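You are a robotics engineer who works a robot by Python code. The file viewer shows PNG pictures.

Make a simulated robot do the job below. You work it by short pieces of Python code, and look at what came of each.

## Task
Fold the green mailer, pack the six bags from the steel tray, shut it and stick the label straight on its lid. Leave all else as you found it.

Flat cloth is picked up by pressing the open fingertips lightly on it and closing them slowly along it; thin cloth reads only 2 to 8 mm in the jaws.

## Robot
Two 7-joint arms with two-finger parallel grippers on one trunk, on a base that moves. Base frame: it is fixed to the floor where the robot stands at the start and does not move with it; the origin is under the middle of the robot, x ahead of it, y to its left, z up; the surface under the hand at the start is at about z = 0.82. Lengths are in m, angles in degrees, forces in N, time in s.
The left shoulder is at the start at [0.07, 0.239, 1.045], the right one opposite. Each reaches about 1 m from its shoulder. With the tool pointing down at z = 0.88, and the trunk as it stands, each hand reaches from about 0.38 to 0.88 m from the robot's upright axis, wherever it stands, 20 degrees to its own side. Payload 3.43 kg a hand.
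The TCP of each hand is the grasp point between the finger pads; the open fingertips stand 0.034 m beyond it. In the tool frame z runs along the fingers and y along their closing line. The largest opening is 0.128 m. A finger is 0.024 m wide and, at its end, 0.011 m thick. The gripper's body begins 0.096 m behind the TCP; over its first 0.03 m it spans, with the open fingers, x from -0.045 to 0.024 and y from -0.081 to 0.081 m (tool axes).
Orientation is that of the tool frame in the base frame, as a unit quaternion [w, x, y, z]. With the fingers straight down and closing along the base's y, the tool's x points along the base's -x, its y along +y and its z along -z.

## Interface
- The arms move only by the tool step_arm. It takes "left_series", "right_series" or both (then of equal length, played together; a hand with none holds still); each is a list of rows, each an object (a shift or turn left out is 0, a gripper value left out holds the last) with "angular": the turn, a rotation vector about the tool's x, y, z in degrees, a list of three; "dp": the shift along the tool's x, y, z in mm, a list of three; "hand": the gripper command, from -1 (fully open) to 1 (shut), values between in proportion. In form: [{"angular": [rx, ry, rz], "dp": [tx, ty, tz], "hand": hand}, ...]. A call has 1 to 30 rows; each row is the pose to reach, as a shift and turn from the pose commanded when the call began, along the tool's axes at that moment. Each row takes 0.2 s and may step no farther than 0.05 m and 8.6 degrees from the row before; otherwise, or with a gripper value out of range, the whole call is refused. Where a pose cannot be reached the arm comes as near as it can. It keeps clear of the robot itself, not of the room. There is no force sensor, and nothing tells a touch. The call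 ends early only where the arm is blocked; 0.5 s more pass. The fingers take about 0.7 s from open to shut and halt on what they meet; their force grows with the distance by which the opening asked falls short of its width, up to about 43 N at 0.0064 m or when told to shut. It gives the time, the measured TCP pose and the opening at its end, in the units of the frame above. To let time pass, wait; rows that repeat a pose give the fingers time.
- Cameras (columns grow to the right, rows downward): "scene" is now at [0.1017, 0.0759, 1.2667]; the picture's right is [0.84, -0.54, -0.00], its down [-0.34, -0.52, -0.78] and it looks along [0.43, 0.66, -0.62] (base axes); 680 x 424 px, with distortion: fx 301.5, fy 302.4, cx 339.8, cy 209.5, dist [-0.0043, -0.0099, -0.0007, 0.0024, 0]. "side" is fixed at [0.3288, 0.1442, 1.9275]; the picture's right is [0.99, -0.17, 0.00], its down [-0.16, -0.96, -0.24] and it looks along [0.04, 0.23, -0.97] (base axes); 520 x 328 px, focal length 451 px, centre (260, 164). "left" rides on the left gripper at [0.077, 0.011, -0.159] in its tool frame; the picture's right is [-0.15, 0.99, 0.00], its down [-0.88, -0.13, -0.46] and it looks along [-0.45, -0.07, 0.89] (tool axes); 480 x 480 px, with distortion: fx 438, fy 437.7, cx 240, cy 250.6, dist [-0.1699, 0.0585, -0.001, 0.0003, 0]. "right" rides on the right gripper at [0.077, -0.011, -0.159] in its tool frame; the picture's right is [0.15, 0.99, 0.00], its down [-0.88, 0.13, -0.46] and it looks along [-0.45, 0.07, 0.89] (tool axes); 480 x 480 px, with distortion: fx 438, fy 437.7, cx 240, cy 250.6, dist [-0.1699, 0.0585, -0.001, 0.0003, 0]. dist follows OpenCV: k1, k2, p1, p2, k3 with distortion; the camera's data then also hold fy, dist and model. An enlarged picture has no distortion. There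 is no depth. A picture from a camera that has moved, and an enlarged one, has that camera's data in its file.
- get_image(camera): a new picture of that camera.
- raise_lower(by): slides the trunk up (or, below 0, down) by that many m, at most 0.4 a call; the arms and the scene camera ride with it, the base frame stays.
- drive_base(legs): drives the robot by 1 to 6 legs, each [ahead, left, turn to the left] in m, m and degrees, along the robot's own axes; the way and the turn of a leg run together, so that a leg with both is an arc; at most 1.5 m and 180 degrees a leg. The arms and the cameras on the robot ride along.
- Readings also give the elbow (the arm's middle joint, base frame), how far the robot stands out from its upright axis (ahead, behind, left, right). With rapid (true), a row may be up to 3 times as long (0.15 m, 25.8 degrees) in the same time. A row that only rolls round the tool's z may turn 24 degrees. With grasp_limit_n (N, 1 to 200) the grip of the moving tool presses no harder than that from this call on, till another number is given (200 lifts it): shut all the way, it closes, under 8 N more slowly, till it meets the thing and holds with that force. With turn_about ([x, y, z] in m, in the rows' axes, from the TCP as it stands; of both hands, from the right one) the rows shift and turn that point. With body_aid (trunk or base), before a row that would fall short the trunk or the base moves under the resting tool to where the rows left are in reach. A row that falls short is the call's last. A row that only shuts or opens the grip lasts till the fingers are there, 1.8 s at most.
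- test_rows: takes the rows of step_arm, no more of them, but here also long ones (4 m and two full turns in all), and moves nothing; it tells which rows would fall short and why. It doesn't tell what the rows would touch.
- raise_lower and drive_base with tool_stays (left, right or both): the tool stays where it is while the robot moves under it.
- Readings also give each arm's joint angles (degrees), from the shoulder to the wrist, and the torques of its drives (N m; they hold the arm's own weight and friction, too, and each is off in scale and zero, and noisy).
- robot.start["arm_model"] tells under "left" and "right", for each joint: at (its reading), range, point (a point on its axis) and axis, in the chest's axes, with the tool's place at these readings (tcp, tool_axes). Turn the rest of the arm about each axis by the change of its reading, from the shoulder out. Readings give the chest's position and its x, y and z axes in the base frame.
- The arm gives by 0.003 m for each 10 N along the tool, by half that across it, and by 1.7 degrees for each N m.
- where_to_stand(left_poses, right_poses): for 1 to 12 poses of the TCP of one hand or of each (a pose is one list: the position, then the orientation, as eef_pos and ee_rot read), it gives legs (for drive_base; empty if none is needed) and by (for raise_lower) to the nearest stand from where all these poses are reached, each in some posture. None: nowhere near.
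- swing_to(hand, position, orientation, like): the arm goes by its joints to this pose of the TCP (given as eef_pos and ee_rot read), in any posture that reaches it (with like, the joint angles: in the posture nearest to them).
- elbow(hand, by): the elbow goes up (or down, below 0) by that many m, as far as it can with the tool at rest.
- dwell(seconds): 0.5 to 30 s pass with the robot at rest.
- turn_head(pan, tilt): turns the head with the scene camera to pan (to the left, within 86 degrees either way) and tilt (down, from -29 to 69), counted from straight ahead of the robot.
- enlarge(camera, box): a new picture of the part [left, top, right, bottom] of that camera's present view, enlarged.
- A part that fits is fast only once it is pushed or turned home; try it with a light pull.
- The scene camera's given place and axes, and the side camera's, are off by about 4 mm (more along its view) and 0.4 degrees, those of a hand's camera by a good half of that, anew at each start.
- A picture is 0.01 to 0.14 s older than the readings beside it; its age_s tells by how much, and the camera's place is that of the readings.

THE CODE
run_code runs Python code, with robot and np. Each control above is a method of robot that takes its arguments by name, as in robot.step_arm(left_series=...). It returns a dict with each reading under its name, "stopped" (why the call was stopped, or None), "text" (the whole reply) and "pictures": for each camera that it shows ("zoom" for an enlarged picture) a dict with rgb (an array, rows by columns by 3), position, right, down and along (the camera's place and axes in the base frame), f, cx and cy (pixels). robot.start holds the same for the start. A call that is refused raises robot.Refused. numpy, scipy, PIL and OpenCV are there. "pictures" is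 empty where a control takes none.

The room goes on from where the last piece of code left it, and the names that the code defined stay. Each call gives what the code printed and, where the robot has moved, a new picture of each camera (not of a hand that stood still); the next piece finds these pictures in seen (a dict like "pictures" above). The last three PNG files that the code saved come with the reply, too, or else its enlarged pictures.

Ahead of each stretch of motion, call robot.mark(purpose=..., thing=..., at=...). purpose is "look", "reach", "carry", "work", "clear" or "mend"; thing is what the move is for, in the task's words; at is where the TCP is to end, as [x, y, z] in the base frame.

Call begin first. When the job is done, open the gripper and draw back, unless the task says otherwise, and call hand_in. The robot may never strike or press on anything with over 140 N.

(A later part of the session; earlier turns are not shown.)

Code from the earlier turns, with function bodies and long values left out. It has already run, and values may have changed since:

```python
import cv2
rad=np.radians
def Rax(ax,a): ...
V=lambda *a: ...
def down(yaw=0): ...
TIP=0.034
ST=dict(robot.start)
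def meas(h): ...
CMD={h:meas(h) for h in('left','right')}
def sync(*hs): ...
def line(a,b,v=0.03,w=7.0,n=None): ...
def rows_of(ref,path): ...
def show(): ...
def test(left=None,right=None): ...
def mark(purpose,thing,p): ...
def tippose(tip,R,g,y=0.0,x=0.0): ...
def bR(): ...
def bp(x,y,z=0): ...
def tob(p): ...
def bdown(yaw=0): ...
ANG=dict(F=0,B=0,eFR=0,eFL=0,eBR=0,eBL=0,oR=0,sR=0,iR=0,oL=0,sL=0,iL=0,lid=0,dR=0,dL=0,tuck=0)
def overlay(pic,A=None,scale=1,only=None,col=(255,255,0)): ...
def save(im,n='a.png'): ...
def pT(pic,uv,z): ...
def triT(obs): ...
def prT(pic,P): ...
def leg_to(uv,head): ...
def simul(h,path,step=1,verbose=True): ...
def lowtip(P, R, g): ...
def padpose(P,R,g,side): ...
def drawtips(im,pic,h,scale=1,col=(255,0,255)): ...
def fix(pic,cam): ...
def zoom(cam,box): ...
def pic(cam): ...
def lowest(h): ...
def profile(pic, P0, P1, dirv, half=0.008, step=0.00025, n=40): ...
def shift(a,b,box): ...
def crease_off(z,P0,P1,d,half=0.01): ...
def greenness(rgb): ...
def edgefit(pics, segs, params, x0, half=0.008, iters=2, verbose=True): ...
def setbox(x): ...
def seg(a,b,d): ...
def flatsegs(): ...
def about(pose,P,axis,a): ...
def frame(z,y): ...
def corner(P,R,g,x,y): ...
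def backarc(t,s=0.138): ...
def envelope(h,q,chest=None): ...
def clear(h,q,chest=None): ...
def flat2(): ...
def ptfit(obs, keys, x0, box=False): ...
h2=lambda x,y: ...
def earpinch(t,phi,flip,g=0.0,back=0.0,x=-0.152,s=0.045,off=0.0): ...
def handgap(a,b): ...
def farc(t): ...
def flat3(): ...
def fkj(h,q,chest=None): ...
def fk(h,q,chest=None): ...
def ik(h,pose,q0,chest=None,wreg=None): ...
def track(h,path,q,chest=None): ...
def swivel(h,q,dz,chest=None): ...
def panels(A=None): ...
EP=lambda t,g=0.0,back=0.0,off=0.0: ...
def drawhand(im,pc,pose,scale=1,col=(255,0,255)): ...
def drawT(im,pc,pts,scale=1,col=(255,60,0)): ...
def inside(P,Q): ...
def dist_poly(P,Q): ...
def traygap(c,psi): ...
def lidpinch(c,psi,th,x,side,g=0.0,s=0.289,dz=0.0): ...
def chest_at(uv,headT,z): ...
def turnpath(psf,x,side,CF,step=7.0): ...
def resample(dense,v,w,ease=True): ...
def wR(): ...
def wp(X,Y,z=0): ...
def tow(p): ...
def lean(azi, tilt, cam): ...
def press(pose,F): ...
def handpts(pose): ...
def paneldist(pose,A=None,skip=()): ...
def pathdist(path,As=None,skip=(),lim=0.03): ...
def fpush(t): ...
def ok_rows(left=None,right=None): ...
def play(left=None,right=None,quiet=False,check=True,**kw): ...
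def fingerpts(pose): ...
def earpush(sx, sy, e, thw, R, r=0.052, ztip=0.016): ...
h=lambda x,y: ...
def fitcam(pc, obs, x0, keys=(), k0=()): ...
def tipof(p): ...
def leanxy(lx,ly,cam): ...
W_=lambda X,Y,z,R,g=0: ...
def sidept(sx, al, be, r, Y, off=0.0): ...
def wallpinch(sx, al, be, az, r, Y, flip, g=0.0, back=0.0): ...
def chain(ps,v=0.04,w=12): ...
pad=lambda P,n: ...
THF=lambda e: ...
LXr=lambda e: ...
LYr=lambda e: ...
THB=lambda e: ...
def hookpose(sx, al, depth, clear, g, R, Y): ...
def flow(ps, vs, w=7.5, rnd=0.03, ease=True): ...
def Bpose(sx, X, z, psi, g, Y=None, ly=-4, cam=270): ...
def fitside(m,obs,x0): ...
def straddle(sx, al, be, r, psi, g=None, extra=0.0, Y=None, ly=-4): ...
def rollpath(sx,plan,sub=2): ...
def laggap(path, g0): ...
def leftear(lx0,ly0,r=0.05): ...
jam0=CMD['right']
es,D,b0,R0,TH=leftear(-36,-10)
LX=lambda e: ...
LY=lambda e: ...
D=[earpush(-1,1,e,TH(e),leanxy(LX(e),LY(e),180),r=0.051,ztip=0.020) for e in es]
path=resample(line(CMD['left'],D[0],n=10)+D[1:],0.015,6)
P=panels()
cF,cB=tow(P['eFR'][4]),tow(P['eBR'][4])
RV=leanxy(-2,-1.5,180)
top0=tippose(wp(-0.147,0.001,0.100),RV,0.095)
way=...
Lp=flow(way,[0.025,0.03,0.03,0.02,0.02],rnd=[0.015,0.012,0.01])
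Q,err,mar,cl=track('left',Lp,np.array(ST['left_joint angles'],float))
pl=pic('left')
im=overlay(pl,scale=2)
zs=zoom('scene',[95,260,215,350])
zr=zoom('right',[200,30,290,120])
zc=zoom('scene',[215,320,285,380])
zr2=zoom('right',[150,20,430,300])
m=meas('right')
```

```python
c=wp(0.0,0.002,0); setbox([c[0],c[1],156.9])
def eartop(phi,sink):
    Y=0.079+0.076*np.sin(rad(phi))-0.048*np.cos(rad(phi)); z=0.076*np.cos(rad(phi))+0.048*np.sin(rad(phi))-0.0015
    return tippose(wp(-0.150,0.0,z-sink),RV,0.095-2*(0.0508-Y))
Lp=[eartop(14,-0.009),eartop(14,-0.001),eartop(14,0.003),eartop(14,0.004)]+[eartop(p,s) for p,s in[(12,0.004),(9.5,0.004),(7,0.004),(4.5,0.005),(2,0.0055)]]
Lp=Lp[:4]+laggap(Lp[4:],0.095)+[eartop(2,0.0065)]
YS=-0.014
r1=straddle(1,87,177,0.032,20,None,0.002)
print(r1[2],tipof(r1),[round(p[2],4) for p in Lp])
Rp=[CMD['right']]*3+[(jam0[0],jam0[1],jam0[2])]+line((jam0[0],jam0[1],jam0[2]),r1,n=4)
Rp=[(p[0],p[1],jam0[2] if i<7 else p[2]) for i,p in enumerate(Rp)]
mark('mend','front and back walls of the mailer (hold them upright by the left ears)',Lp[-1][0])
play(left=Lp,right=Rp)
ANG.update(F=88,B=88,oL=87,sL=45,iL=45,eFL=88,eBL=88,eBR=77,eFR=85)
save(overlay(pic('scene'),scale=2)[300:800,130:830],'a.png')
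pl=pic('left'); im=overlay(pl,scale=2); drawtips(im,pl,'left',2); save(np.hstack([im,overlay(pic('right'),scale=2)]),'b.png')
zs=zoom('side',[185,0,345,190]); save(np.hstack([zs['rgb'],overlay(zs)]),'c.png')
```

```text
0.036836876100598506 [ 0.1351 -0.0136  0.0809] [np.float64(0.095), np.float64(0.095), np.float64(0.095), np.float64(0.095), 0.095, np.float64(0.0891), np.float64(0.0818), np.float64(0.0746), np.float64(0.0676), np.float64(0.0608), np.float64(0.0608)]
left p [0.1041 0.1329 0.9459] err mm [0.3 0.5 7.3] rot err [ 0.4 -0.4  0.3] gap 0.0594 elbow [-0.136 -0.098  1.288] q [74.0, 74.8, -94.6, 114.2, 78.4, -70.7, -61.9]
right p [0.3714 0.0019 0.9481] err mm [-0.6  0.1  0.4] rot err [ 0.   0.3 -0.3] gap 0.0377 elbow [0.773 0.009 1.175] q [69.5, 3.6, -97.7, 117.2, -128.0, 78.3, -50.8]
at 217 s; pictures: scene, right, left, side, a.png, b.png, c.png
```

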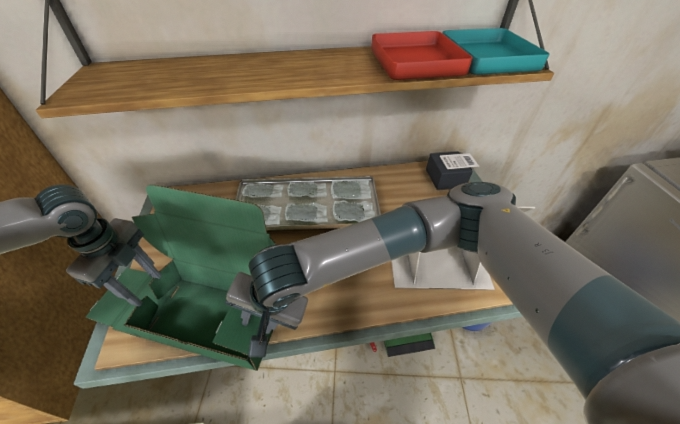

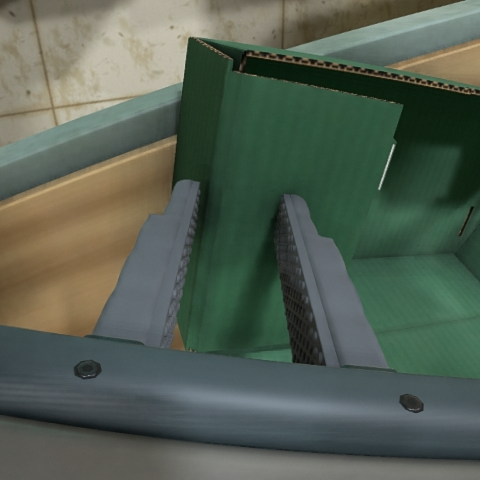

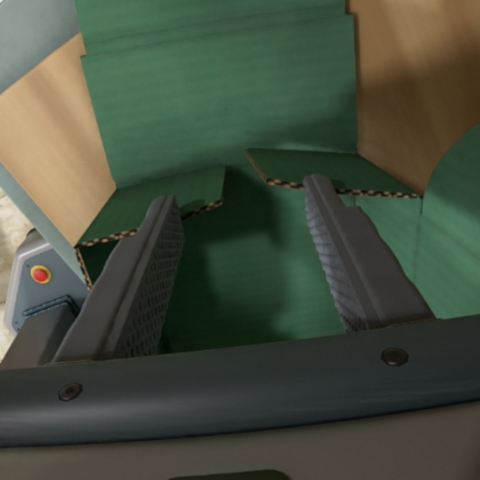

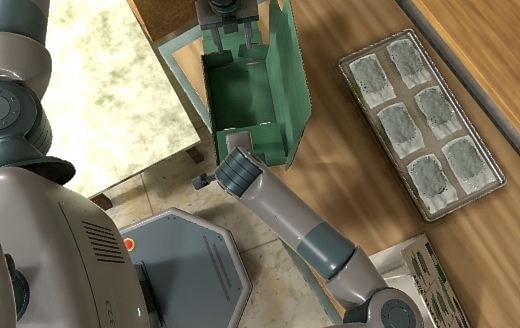

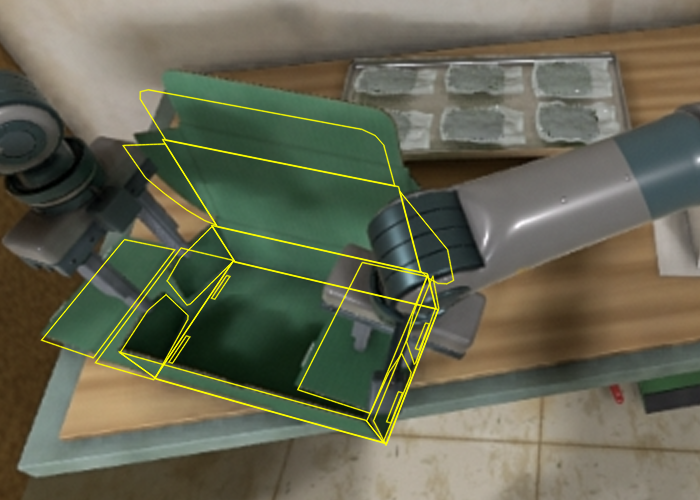

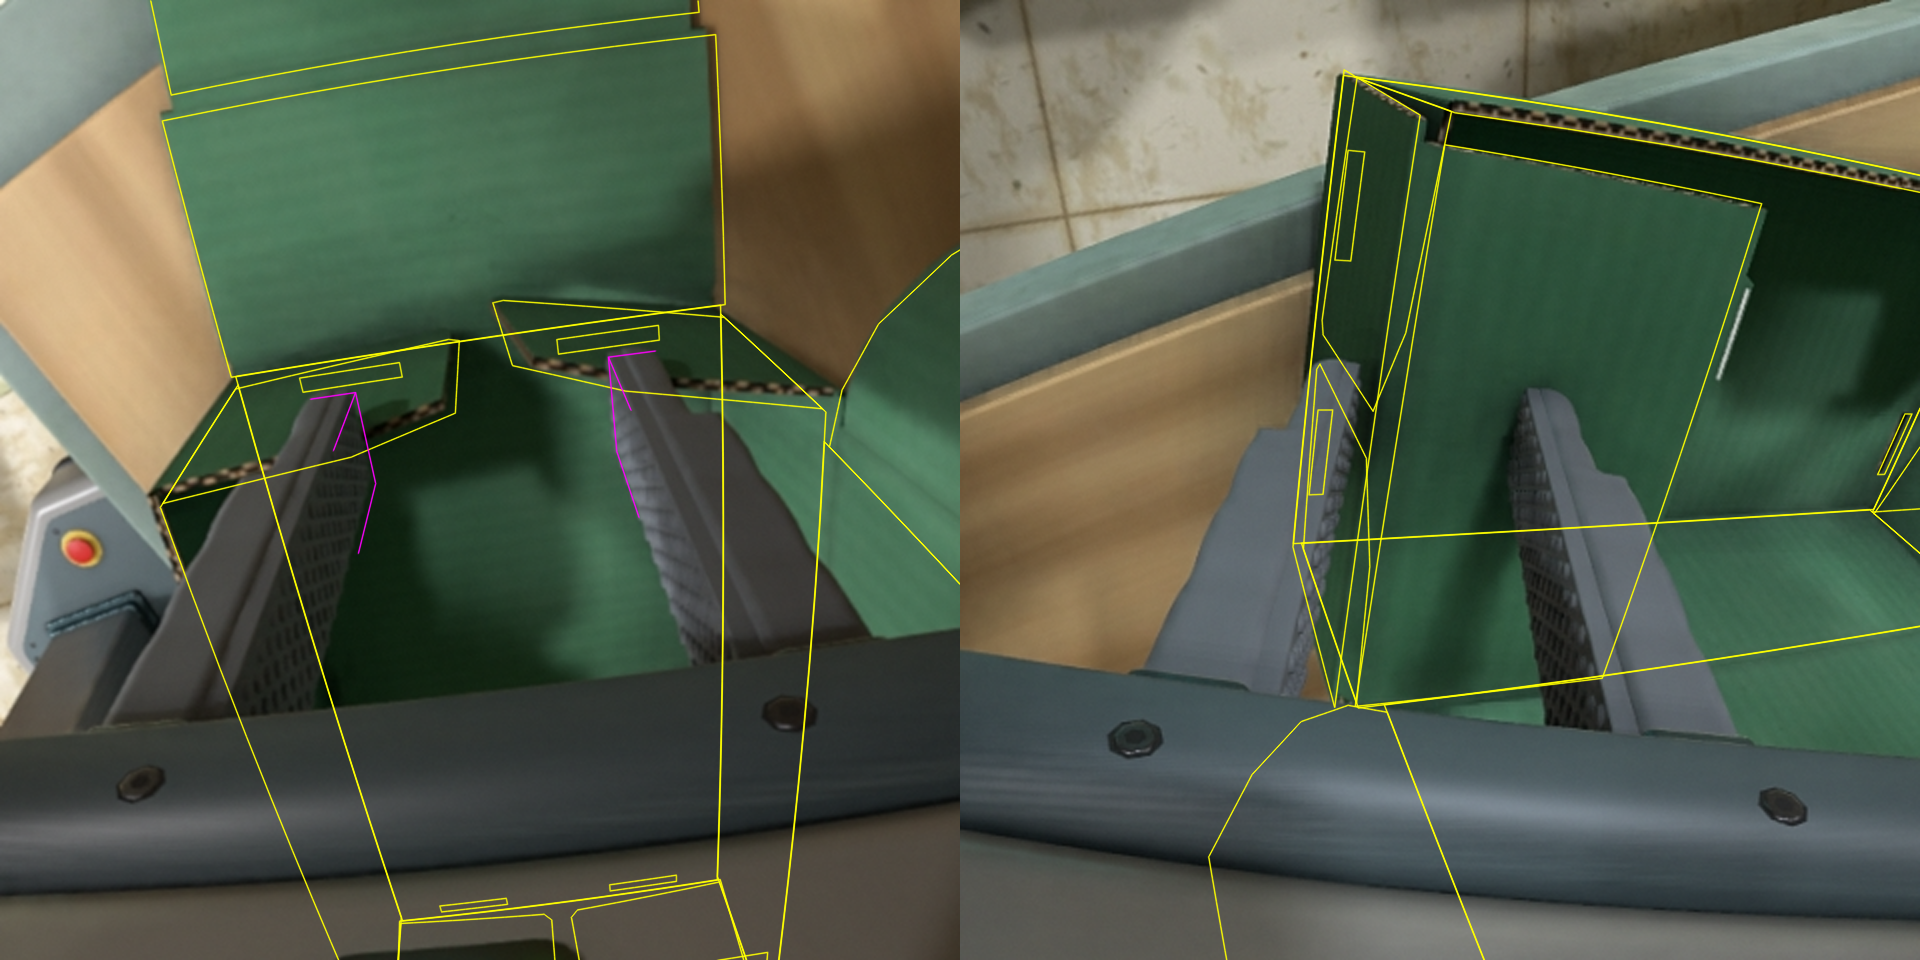

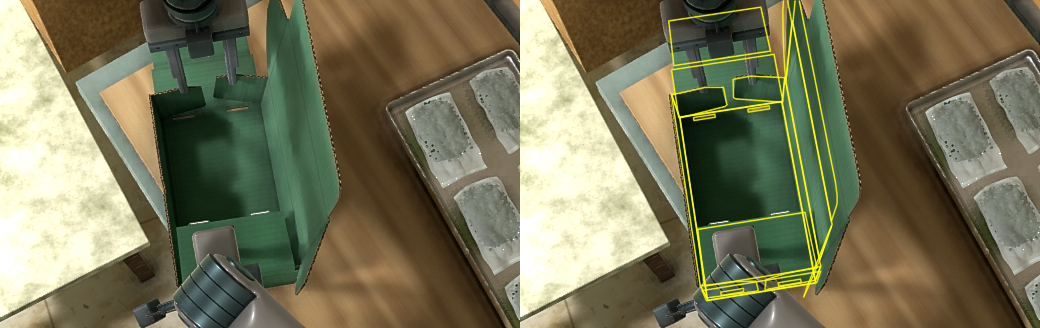

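```python
sc=zoom('scene',[120,160,310,300]); 
ims=[]
for B in(83,85):
    ims.append(overlay(sc,dict(B=B),only=['lid','tuck','dR','dL','B']))
save(np.hstack(ims),'a.png')
pl=pic('left')
print(ptfit([(pl,h(155,493),'F',2),(pl,h(838,393),'B',2)],['F','B'],[87,84]))
P=panels(); print([tow(p).round(3) for p in P['B']],[tow(p).round(3) for p in P['F']])
print(paneldist(meas('left'),dict(B=88))['dR'],paneldist(meas('right'),dict(B=88))['dL'])
```

```text
{'F': np.float64(87.4), 'B': np.float64(85.2)} [] res [ 2.9 -1.3  1.5  3.3 -1.2  1.7]
{'F': np.float64(87.4447992249073), 'B': np.float64(85.16051104382882)}
[array([0.142, 0.079, 0.   ]), array([-0.142,  0.079,  0.   ]), array([-0.142,  0.082,  0.081]), array([0.142, 0.082, 0.081])] [array([ 0.142, -0.079,  0.   ]), array([-0.142, -0.079,  0.   ]), array([-0.142, -0.082,  0.081]), array([ 0.142, -0.082,  0.081])]
0.00821123259701003 0.02473296805251781
at 217 s; pictures: a.png
```

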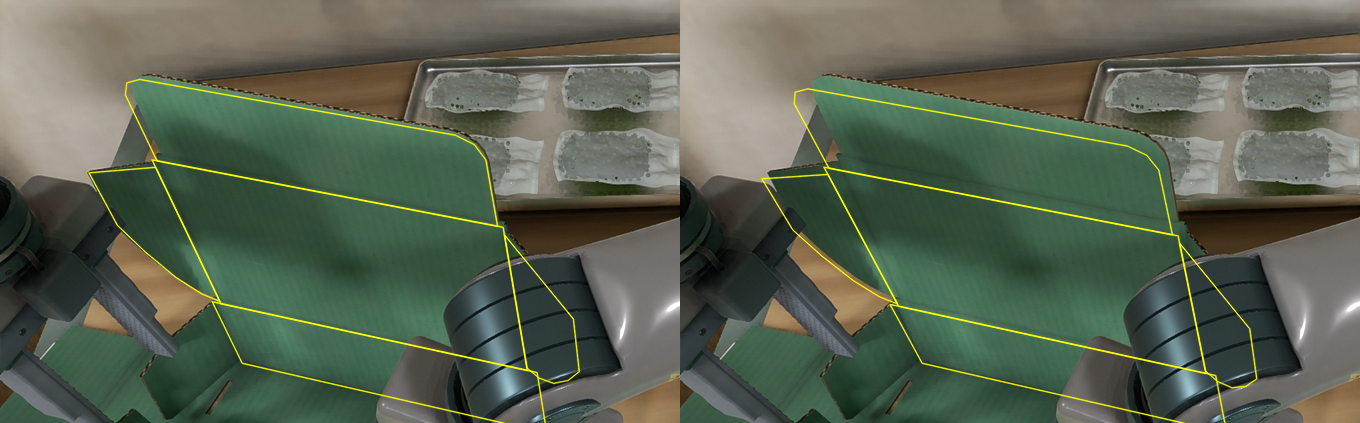

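```python
p=CMD['left']; Ladj=[(p[0]+wR()@V(0,-0.001,-0.0005),p[1],p[2]),(p[0]+wR()@V(0,-0.002,-0.0025),p[1],p[2]-0.008)]
Ladj+=[Ladj[-1]]
plan2=[(87,177,.032,20,None,.002),(87,190,.032,17,None,.001),(87,205,.033,12,None,.0005),(87,220,.034,8,None,0),(88,235,.036,4,None,0),(89,250,.040,2,None,0),(90,262,.044,0,None,0),(90,270,.046,0,None,0)]
RP2=rollpath(1,plan2,sub=2)
print([(round(p[2],4),tipof(p).round(3)) for p in RP2])
gs=[CMD['right'][2]]*3+[RP2[4][2]]*2+[RP2[6][2]]
Rp=[CMD['right']]*3+[(p[0],p[1],g) for p,g in zip(RP2[1:7],[CMD['right'][2]]*4+[RP2[5][2]]*2)]
print([round(p[2],4) for p in Rp])
mark('work','right inner wall of the mailer',RP2[-1][0])
play(left=Ladj,right=Rp)
ANG.update(F=89,B=88,oL=87,sL=66.5,iL=66.5)
save(overlay(pic('scene'),scale=2)[300:800,130:830],'a.png')
save(np.hstack([overlay(pic('left'),scale=2),overlay(pic('right'),scale=2)]),'b.png')
```

```text
[(np.float64(0.0368), array([ 0.135, -0.014,  0.081])), (np.float64(0.0363), array([ 0.134, -0.014,  0.078])), (np.float64(0.0358), array([ 0.134, -0.014,  0.075])), (np.float64(0.0353), array([ 0.134, -0.014,  0.072])), (np.float64(0.0347), array([ 0.133, -0.014,  0.068])), (np.float64(0.0335), array([ 0.133, -0.014,  0.064])), (np.float64(0.0322), array([ 0.134, -0.014,  0.06 ])), (np.float64(0.0303), array([ 0.133, -0.014,  0.056])), (np.float64(0.0284), array([ 0.134, -0.014,  0.052])), (np.float64(0.0254), array([ 0.135, -0.014,  0.047])), (np.float64(0.0224), array([ 0.136, -0.014,  0.043])), (np.float64(0.019), array([ 0.137, -0.014,  0.04 ])), (np.float64(0.0156), array([ 0.139, -0.014,  0.037])), (np.float64(0.0125), array([ 0.14 , -0.014,  0.035])), (np.float64(0.0095), array([ 0.142, -0.014,  0.033]))]
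[np.float64(0.0368), np.float64(0.0368), np.float64(0.0368), np.float64(0.0368), np.float64(0.0368), np.float64(0.0368), np.float64(0.0368), np.float64(0.0335), np.float64(0.0335)]
left p [0.1024 0.1319 0.9445] err mm [-0.6  1.3  8.4] rot err [0.4 0.1 0.4] gap 0.0513 elbow [-0.134 -0.102  1.285] q [73.8, 74.7, -94.7, 114.4, 77.8, -70.8, -61.4]
right p [0.3643 0.0037 0.9305] err mm [ 0.2 -1.   1.5] rot err [ 0.   0.4 -0.2] gap 0.0334 elbow [0.725 0.02  1.185] q [71.1, -3.2, -99.1, 107.7, -118.6, 84.0, -53.5]
at 220 s; pictures: scene, right, left, side, a.png, b.png
```

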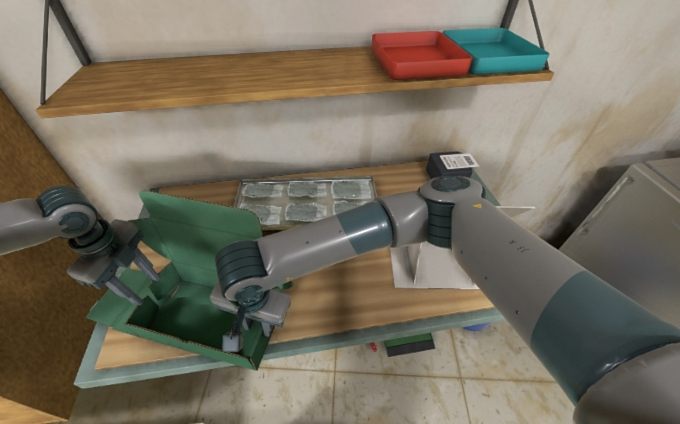

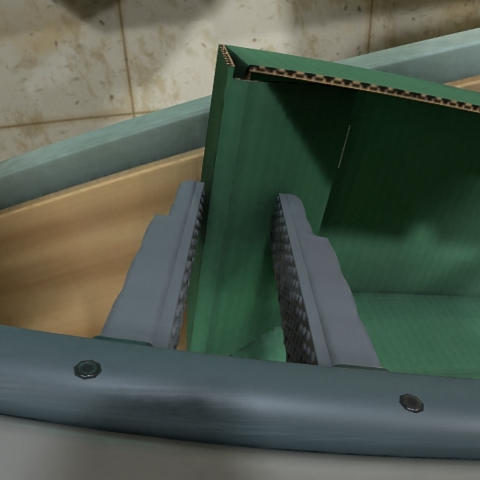

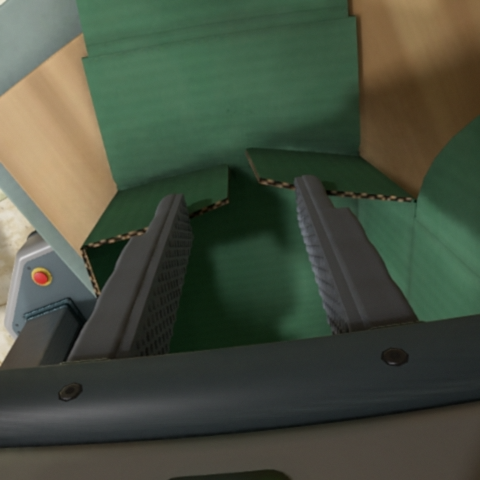

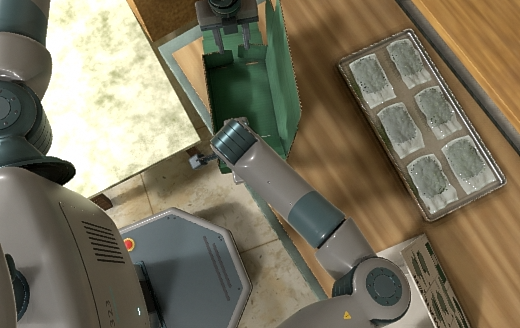

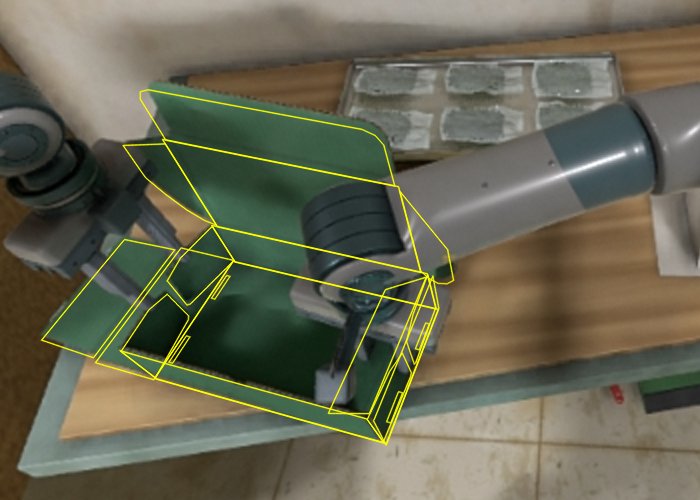

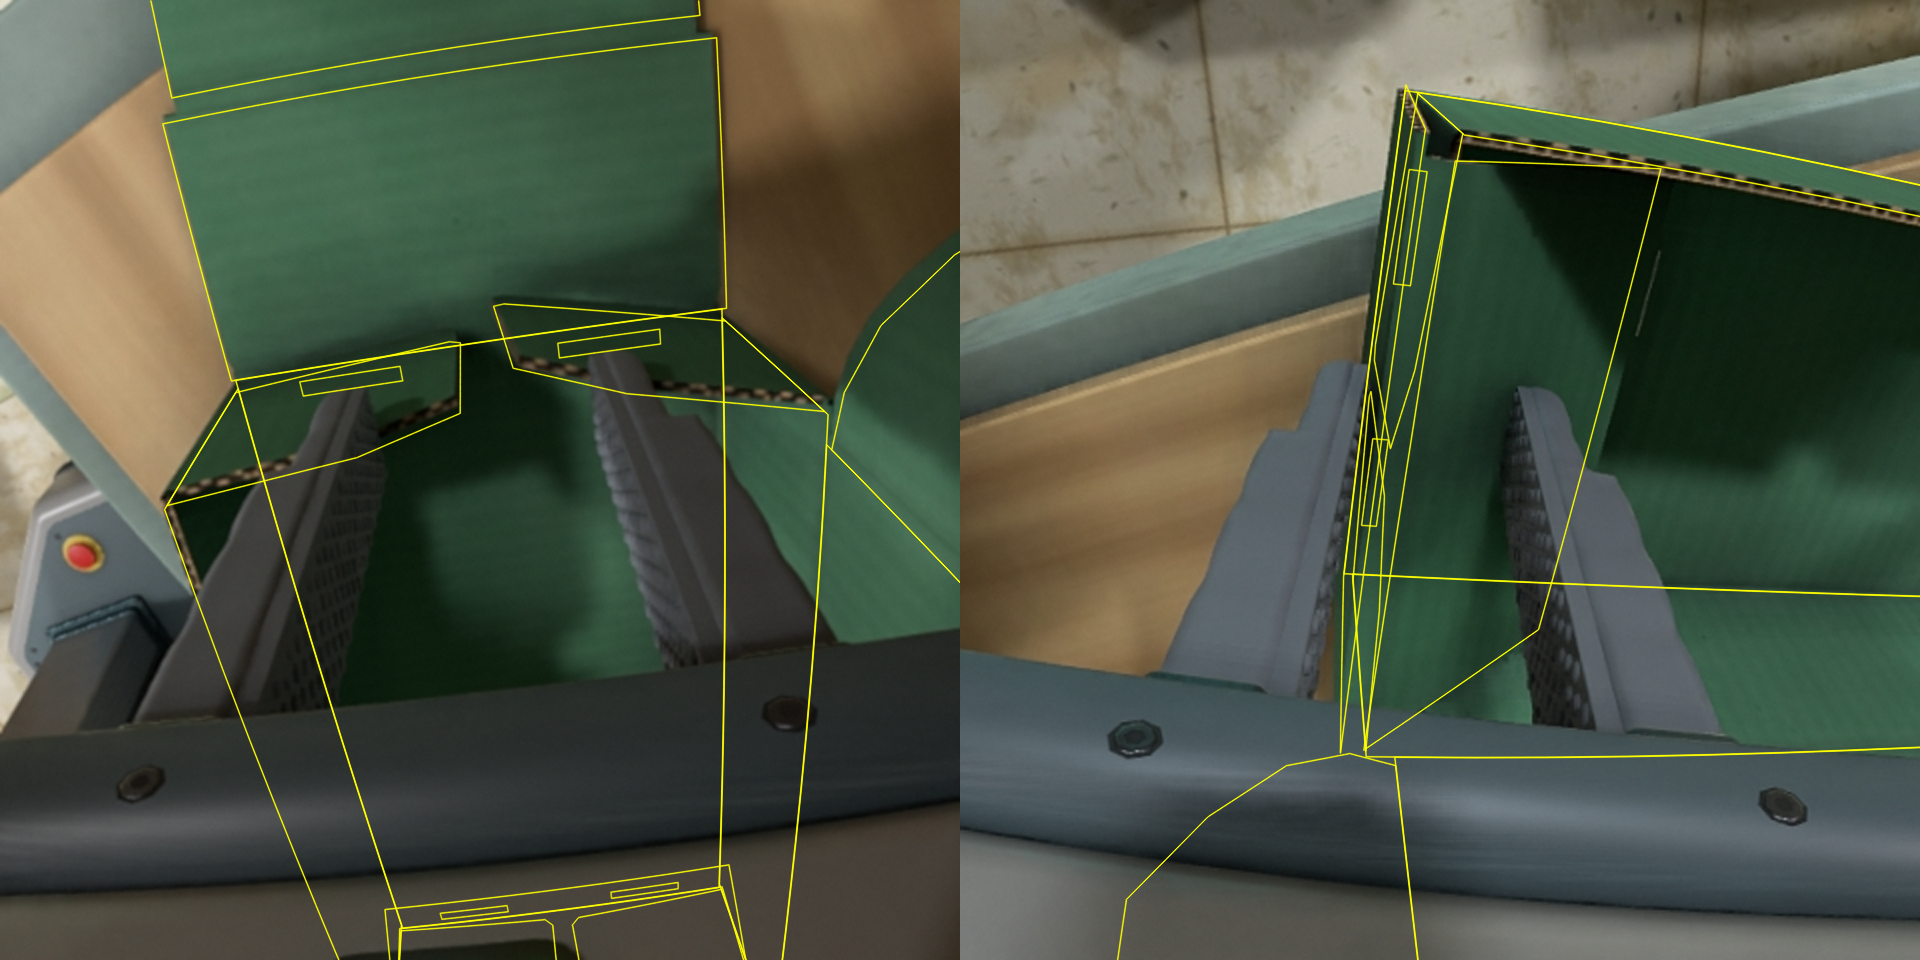

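```python
Rp=[(p[0],p[1],g) for p,g in zip(RP2[7:],[CMD['right'][2],0.0300,0.0300,0.0254,0.0220,0.0185,0.015,0.0115])]
e=RP2[-1]; Rp+=[(e[0],e[1],0.0),(e[0]+V(0,0,-0.002),e[1],0.0)]
r=play(right=Rp)
print([l for l in r['text'].split('\n') if 'click' in l.lower()])
ANG.update(oL=90,sL=90,iL=90,eFL=90,eBL=90)
pr=pic('right'); save(np.hstack([cv2.resize(pr['rgb'],None,fx=2,fy=2),overlay(pr,scale=2)]),'b.png')
zc=zoom('scene',[215,285,295,375]); save(np.hstack([zc['rgb'],overlay(zc)]),'a.png')
```

```text
left p [0.1021 0.1318 0.9445] err mm [-0.9  1.2  8.4] rot err [0.4 0.1 0.4] gap 0.0513 elbow [-0.138 -0.098  1.284] q [73.8, 74.6, -94.8, 114.2, 77.9, -70.9, -61.4]
right p [0.3645 0.005  0.9112] err mm [-2.6  1.8 10.8] rot err [ 0.4  1.1 -0.1] gap 0.0187 elbow [0.698 0.017 1.185] q [70.8, -6.8, -100.9, 101.4, -114.5, 87.0, -55.4]
[]
at 222 s; pictures: scene, right, side, b.png, a.png
```

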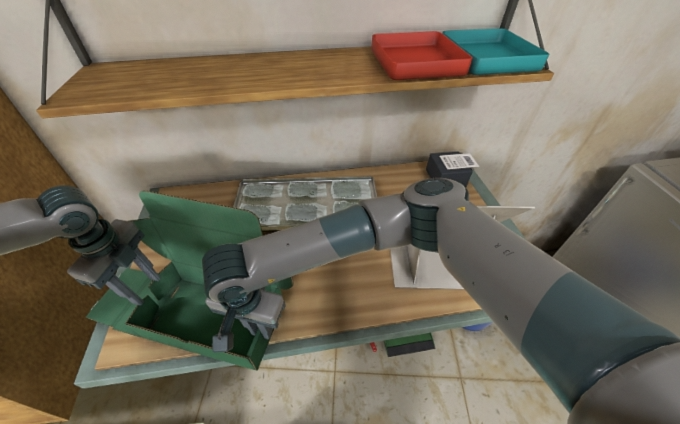

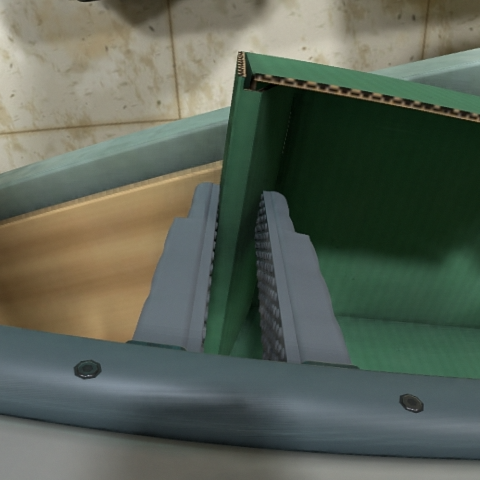

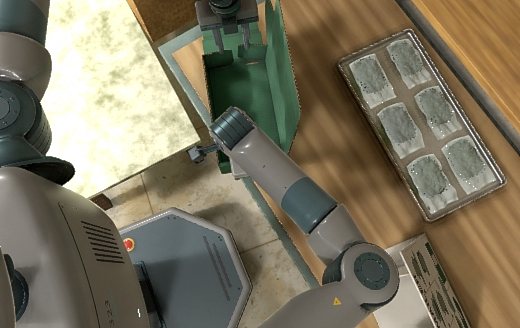

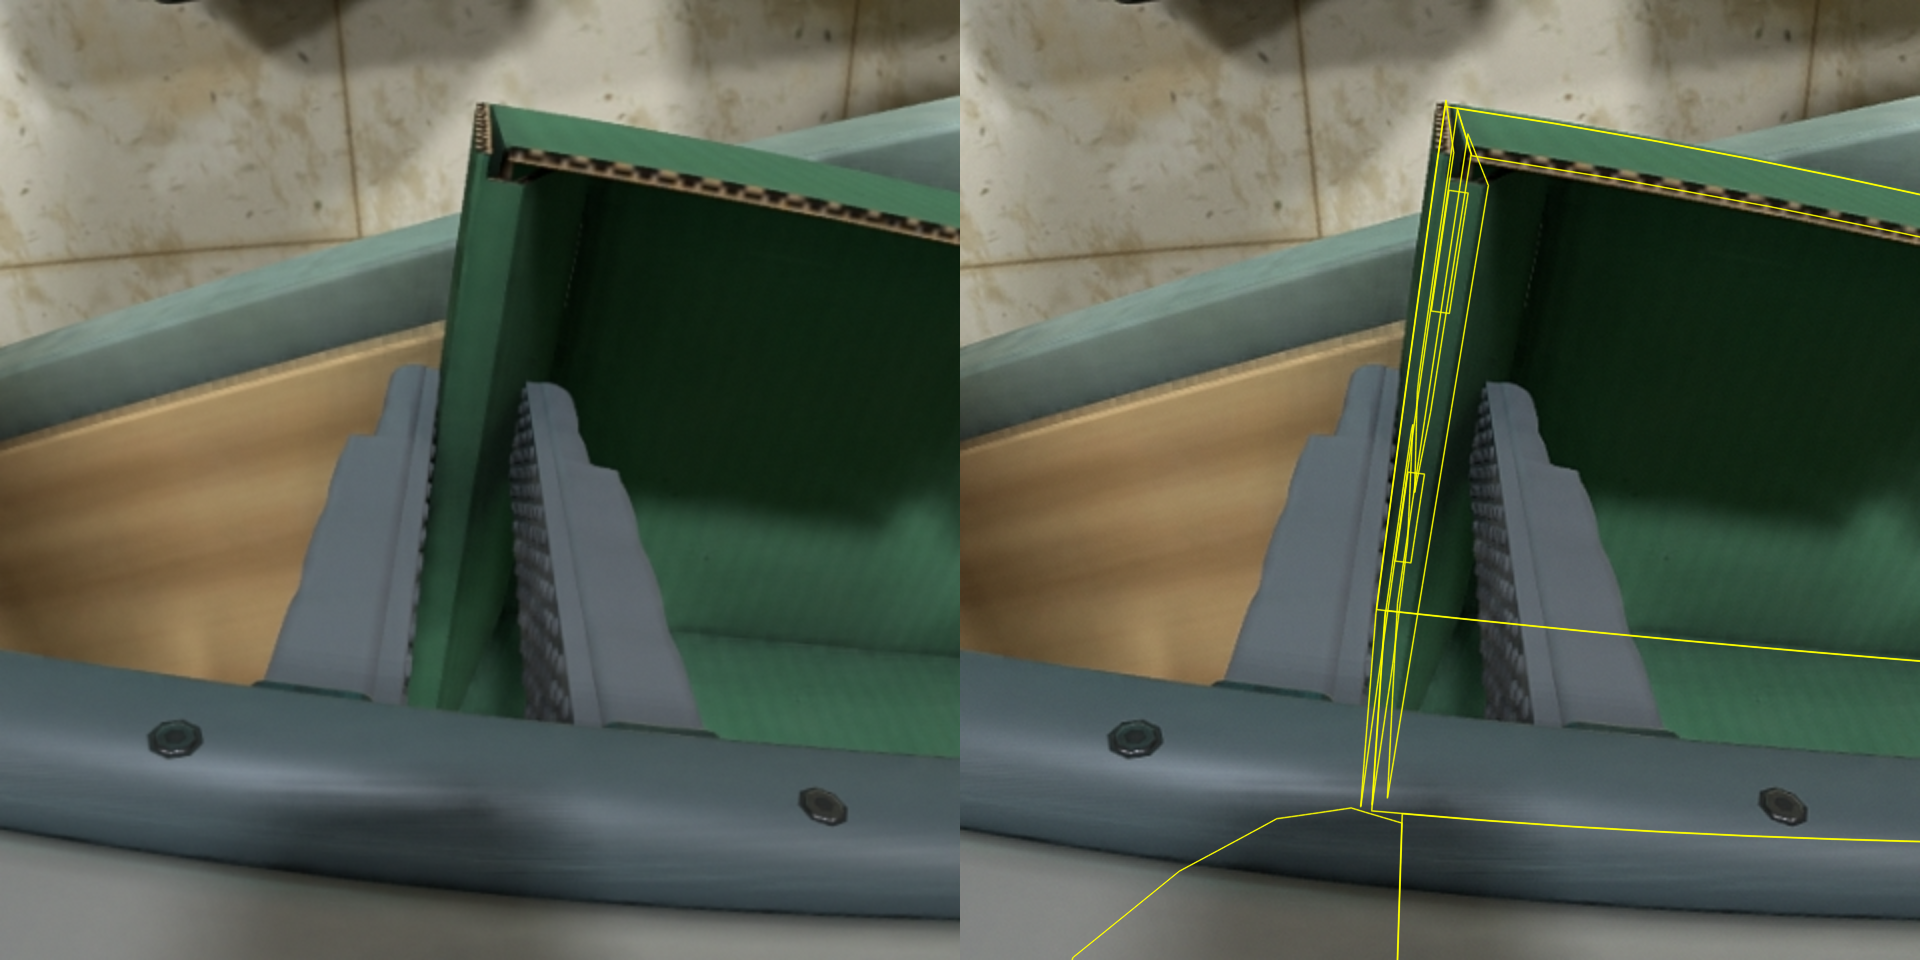

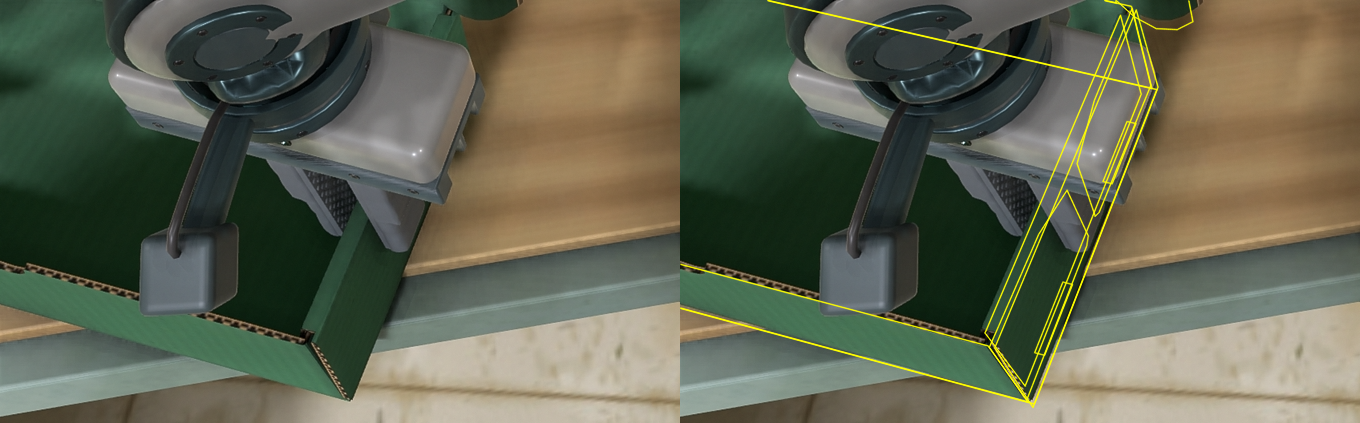

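```python
def Apose(sx,z,g,psi=0,dx=0.0,ly=-4):
    # outer finger's pad on the outer wall's face, fingertips at height z
    R=wR()@Rax([1,0,0],-ly)@Rax([0,1,0],sx*psi)@down(0)
    side=-1 if (wR().T@R)[0,1]*sx<0 else 1
    return padpose(wp(sx*(0.1465+dx),YS,z),R,g,side)
m=meas('right'); print(tow(m[0]+m[1]@V(0,-m[2]/2,TIP)),tow(m[0]+m[1]@V(0,m[2]/2,TIP)))
seq=[(0.040,0.022),(0.036,0.027),(0.026,0.032),(0.016,0.035),(0.013,0.035),(0.013,0.028),(0.0135,0.021),(0.014,0.014),(0.014,0.0095)]
Rp=[Apose(1,z,g,dx=0.001 if i<5 else 0) for i,(z,g) in enumerate(seq)]
gs=[0.0187,0.024,0.029,0.035,0.035,0.035,0.028,0.021,0.014]
Rp=[(p[0],p[1],g) for p,g in zip(Rp,gs)]; Rp[0]=(Rp[0][0],Rp[0][1],0.0187)
Rp+=[(Rp[-1][0],Rp[-1][1],0.0)]*2
r=play(right=Rp)
pr=pic('right'); save(np.hstack([cv2.resize(pr['rgb'],None,fx=2,fy=2),overlay(pr,scale=2)]),'b.png')
zc=zoom('scene',[215,285,295,375]); save(np.hstack([zc['rgb'],overlay(zc)]),'a.png')
print(r['text'][-600:])
```

```text
[ 0.1473 -0.0135  0.0421] [ 0.1286 -0.0135  0.0425]
left p [0.1029 0.1323 0.9446] err mm [-0.1  1.8  8.5] rot err [0.4 0.1 0.4] gap 0.0513 elbow [-0.135 -0.1    1.288] q [73.8, 74.7, -94.8, 114.4, 77.7, -70.8, -61.4]
right p [0.3693 0.0028 0.8838] err mm [ 2.1 -0.4  0.9] rot err [-0.   0.2 -0.2] gap 0.009 elbow [0.696 0.015 1.171] q [69.1, -6.9, -103.2, 99.4, -115.8, 85.7, -56.0]
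838]
right_ee_rot: [0.034, 0.003, 0.999, 0.001]
right_finger_gap: 0.009
right_joint angles: [69.1, -6.9, -103.2, 99.4, -115.8, 85.7, -56.0]
right_joint torques: [19.5, -2.72, 8.45, 4.02, 0.05, 0.03, 0.32]
right_elbow: [0.4767, 0.1071, 1.1713]
right joints allow a turn about the tool's z of: [250.0, -120.0]
trunk travel left (down, up): [-0.809, 0.131]
robot x, y, heading: [-0.0067, 0.1542, 13.2]
stands out: [0.543, 0.299, 0.72, 0.304]
chest position: [-0.0053, 0.1562, 1.3285]
chest axes: [[0.9733, 0.2296, -0.0021], [-0.2296, 0.9733, -0.0011], [0.0018, 0.0016, 1.0]]
head pan, tilt: [-0.1, 45.9]
at 224 s; pictures: scene, right, side, b.png, a.png
```

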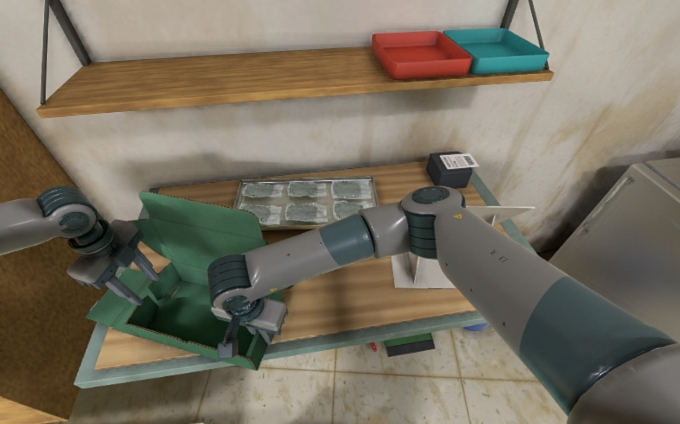

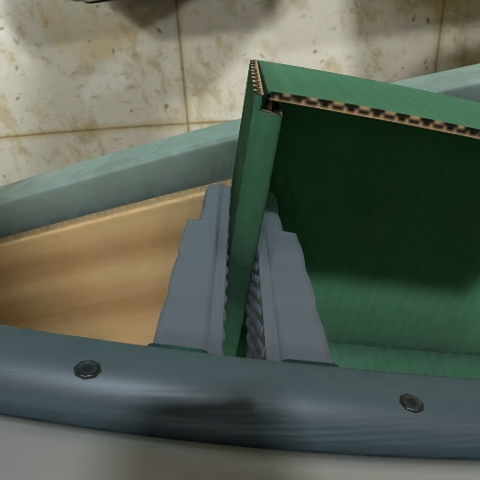

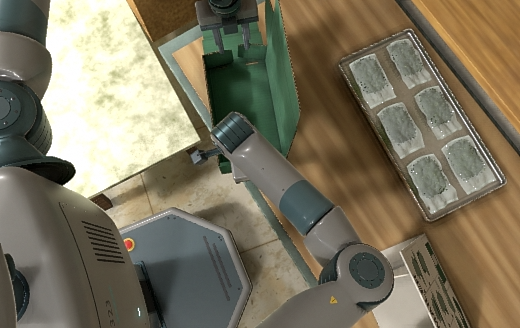

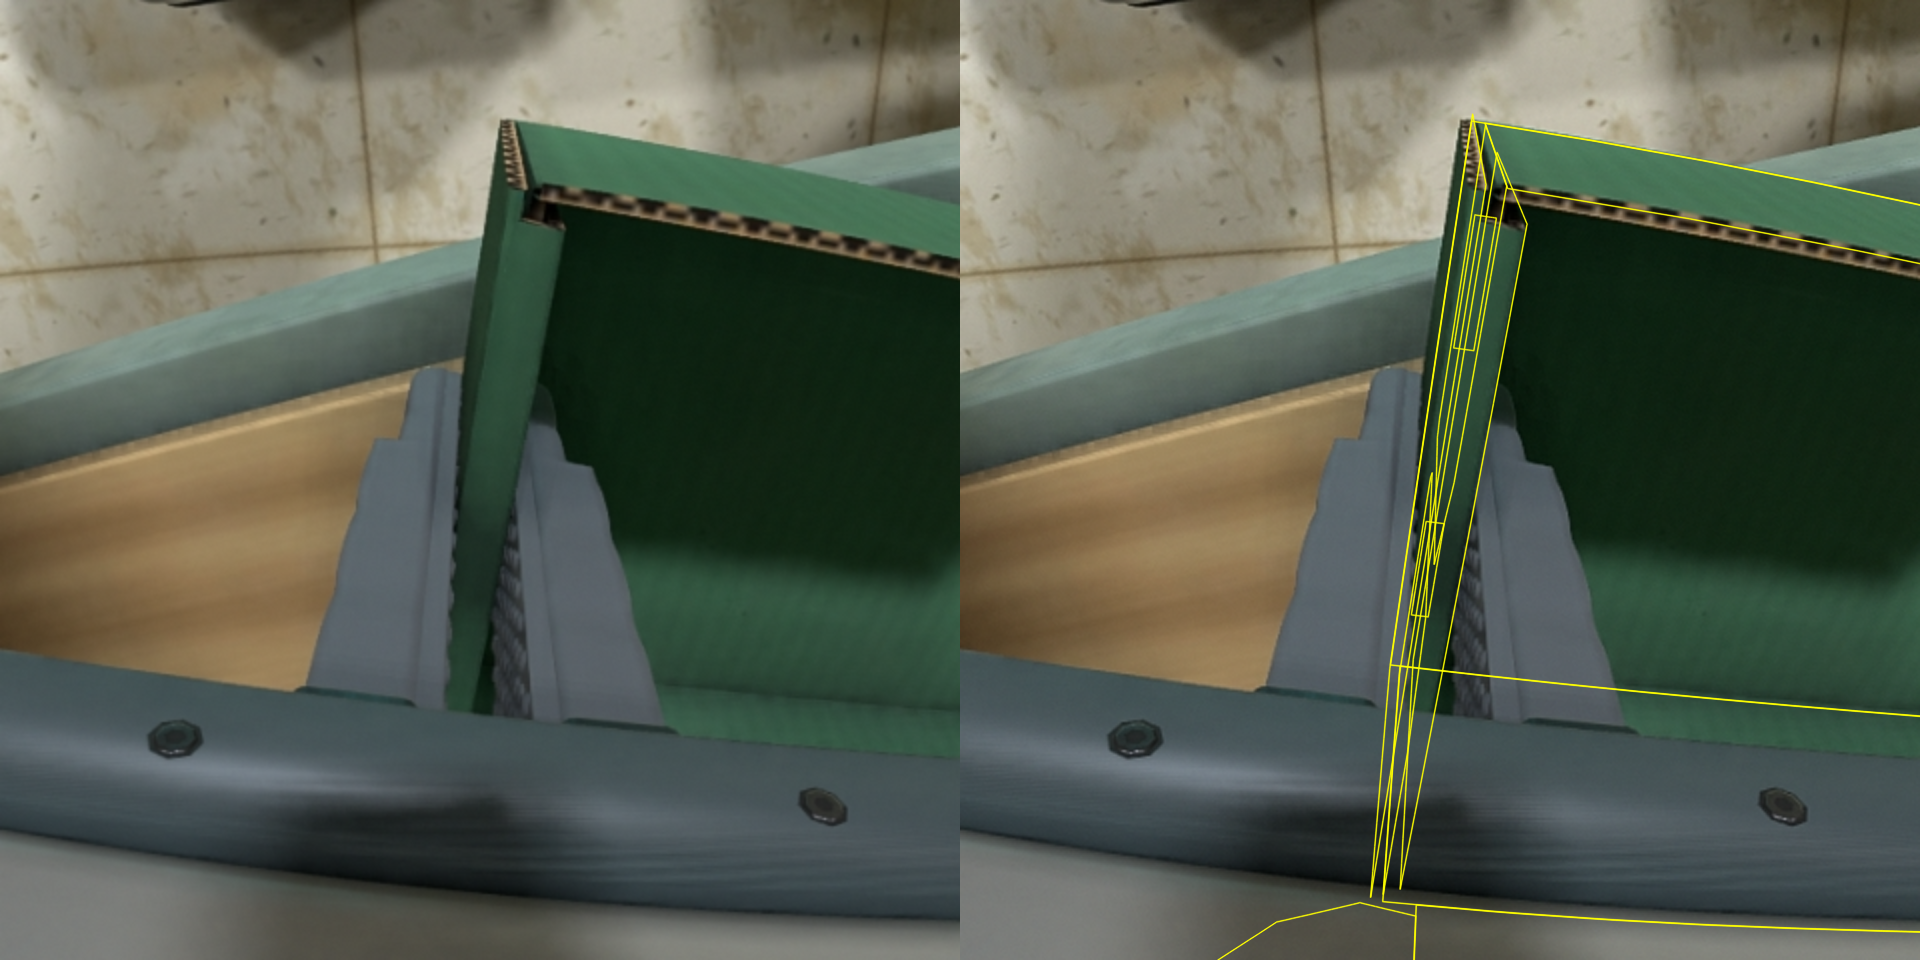

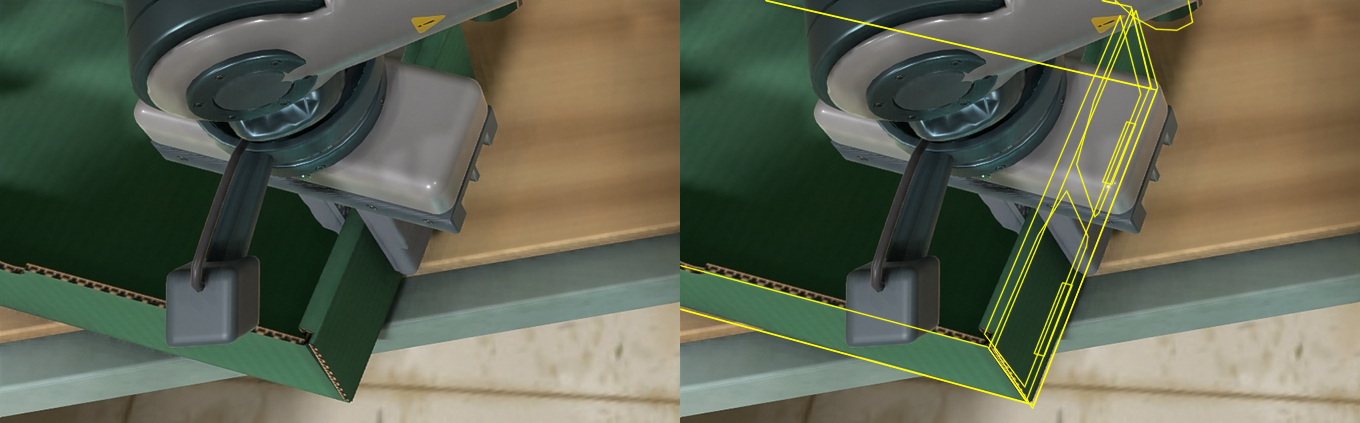

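```python
z0=zoom('right',[230,70,310,150]); zc0=zoom('scene',[238,340,274,372])
p=CMD['right']; sq=p
r=play(right=[p,(p[0]+V(0,0,-0.005),p[1],0),(p[0]+V(0,0,-0.010),p[1],0),(p[0]+V(0,0,-0.014),p[1],0)],grasp_limit_n=15)
print([l for l in r['text'].split('\n') if 'click' in l.lower()])
z1=zoom('right',[230,70,310,150]); zc1=zoom('scene',[238,340,274,372])
save(np.hstack([z0['rgb'],z1['rgb']]),'a.png'); save(np.hstack([zc0['rgb'],zc1['rgb']]),'b.png')
```

```text
left p [0.103  0.1322 0.9446] err mm [0.  1.6 8.5] rot err [0.5 0.3 0.4] gap 0.0513 elbow [-0.135 -0.099  1.286] q [73.7, 74.6, -94.8, 114.1, 77.7, -70.8, -61.5]
right p [0.3674 0.0041 0.8771] err mm [0.2 0.9 8.2] rot err [-0.1 -0.3 -0.1] gap 0.0095 elbow [0.691 0.015 1.17 ] q [68.6, -7.3, -103.8, 98.1, -116.0, 85.3, -56.7]
[]
at 226 s; pictures: scene, right, side, a.png, b.png
```

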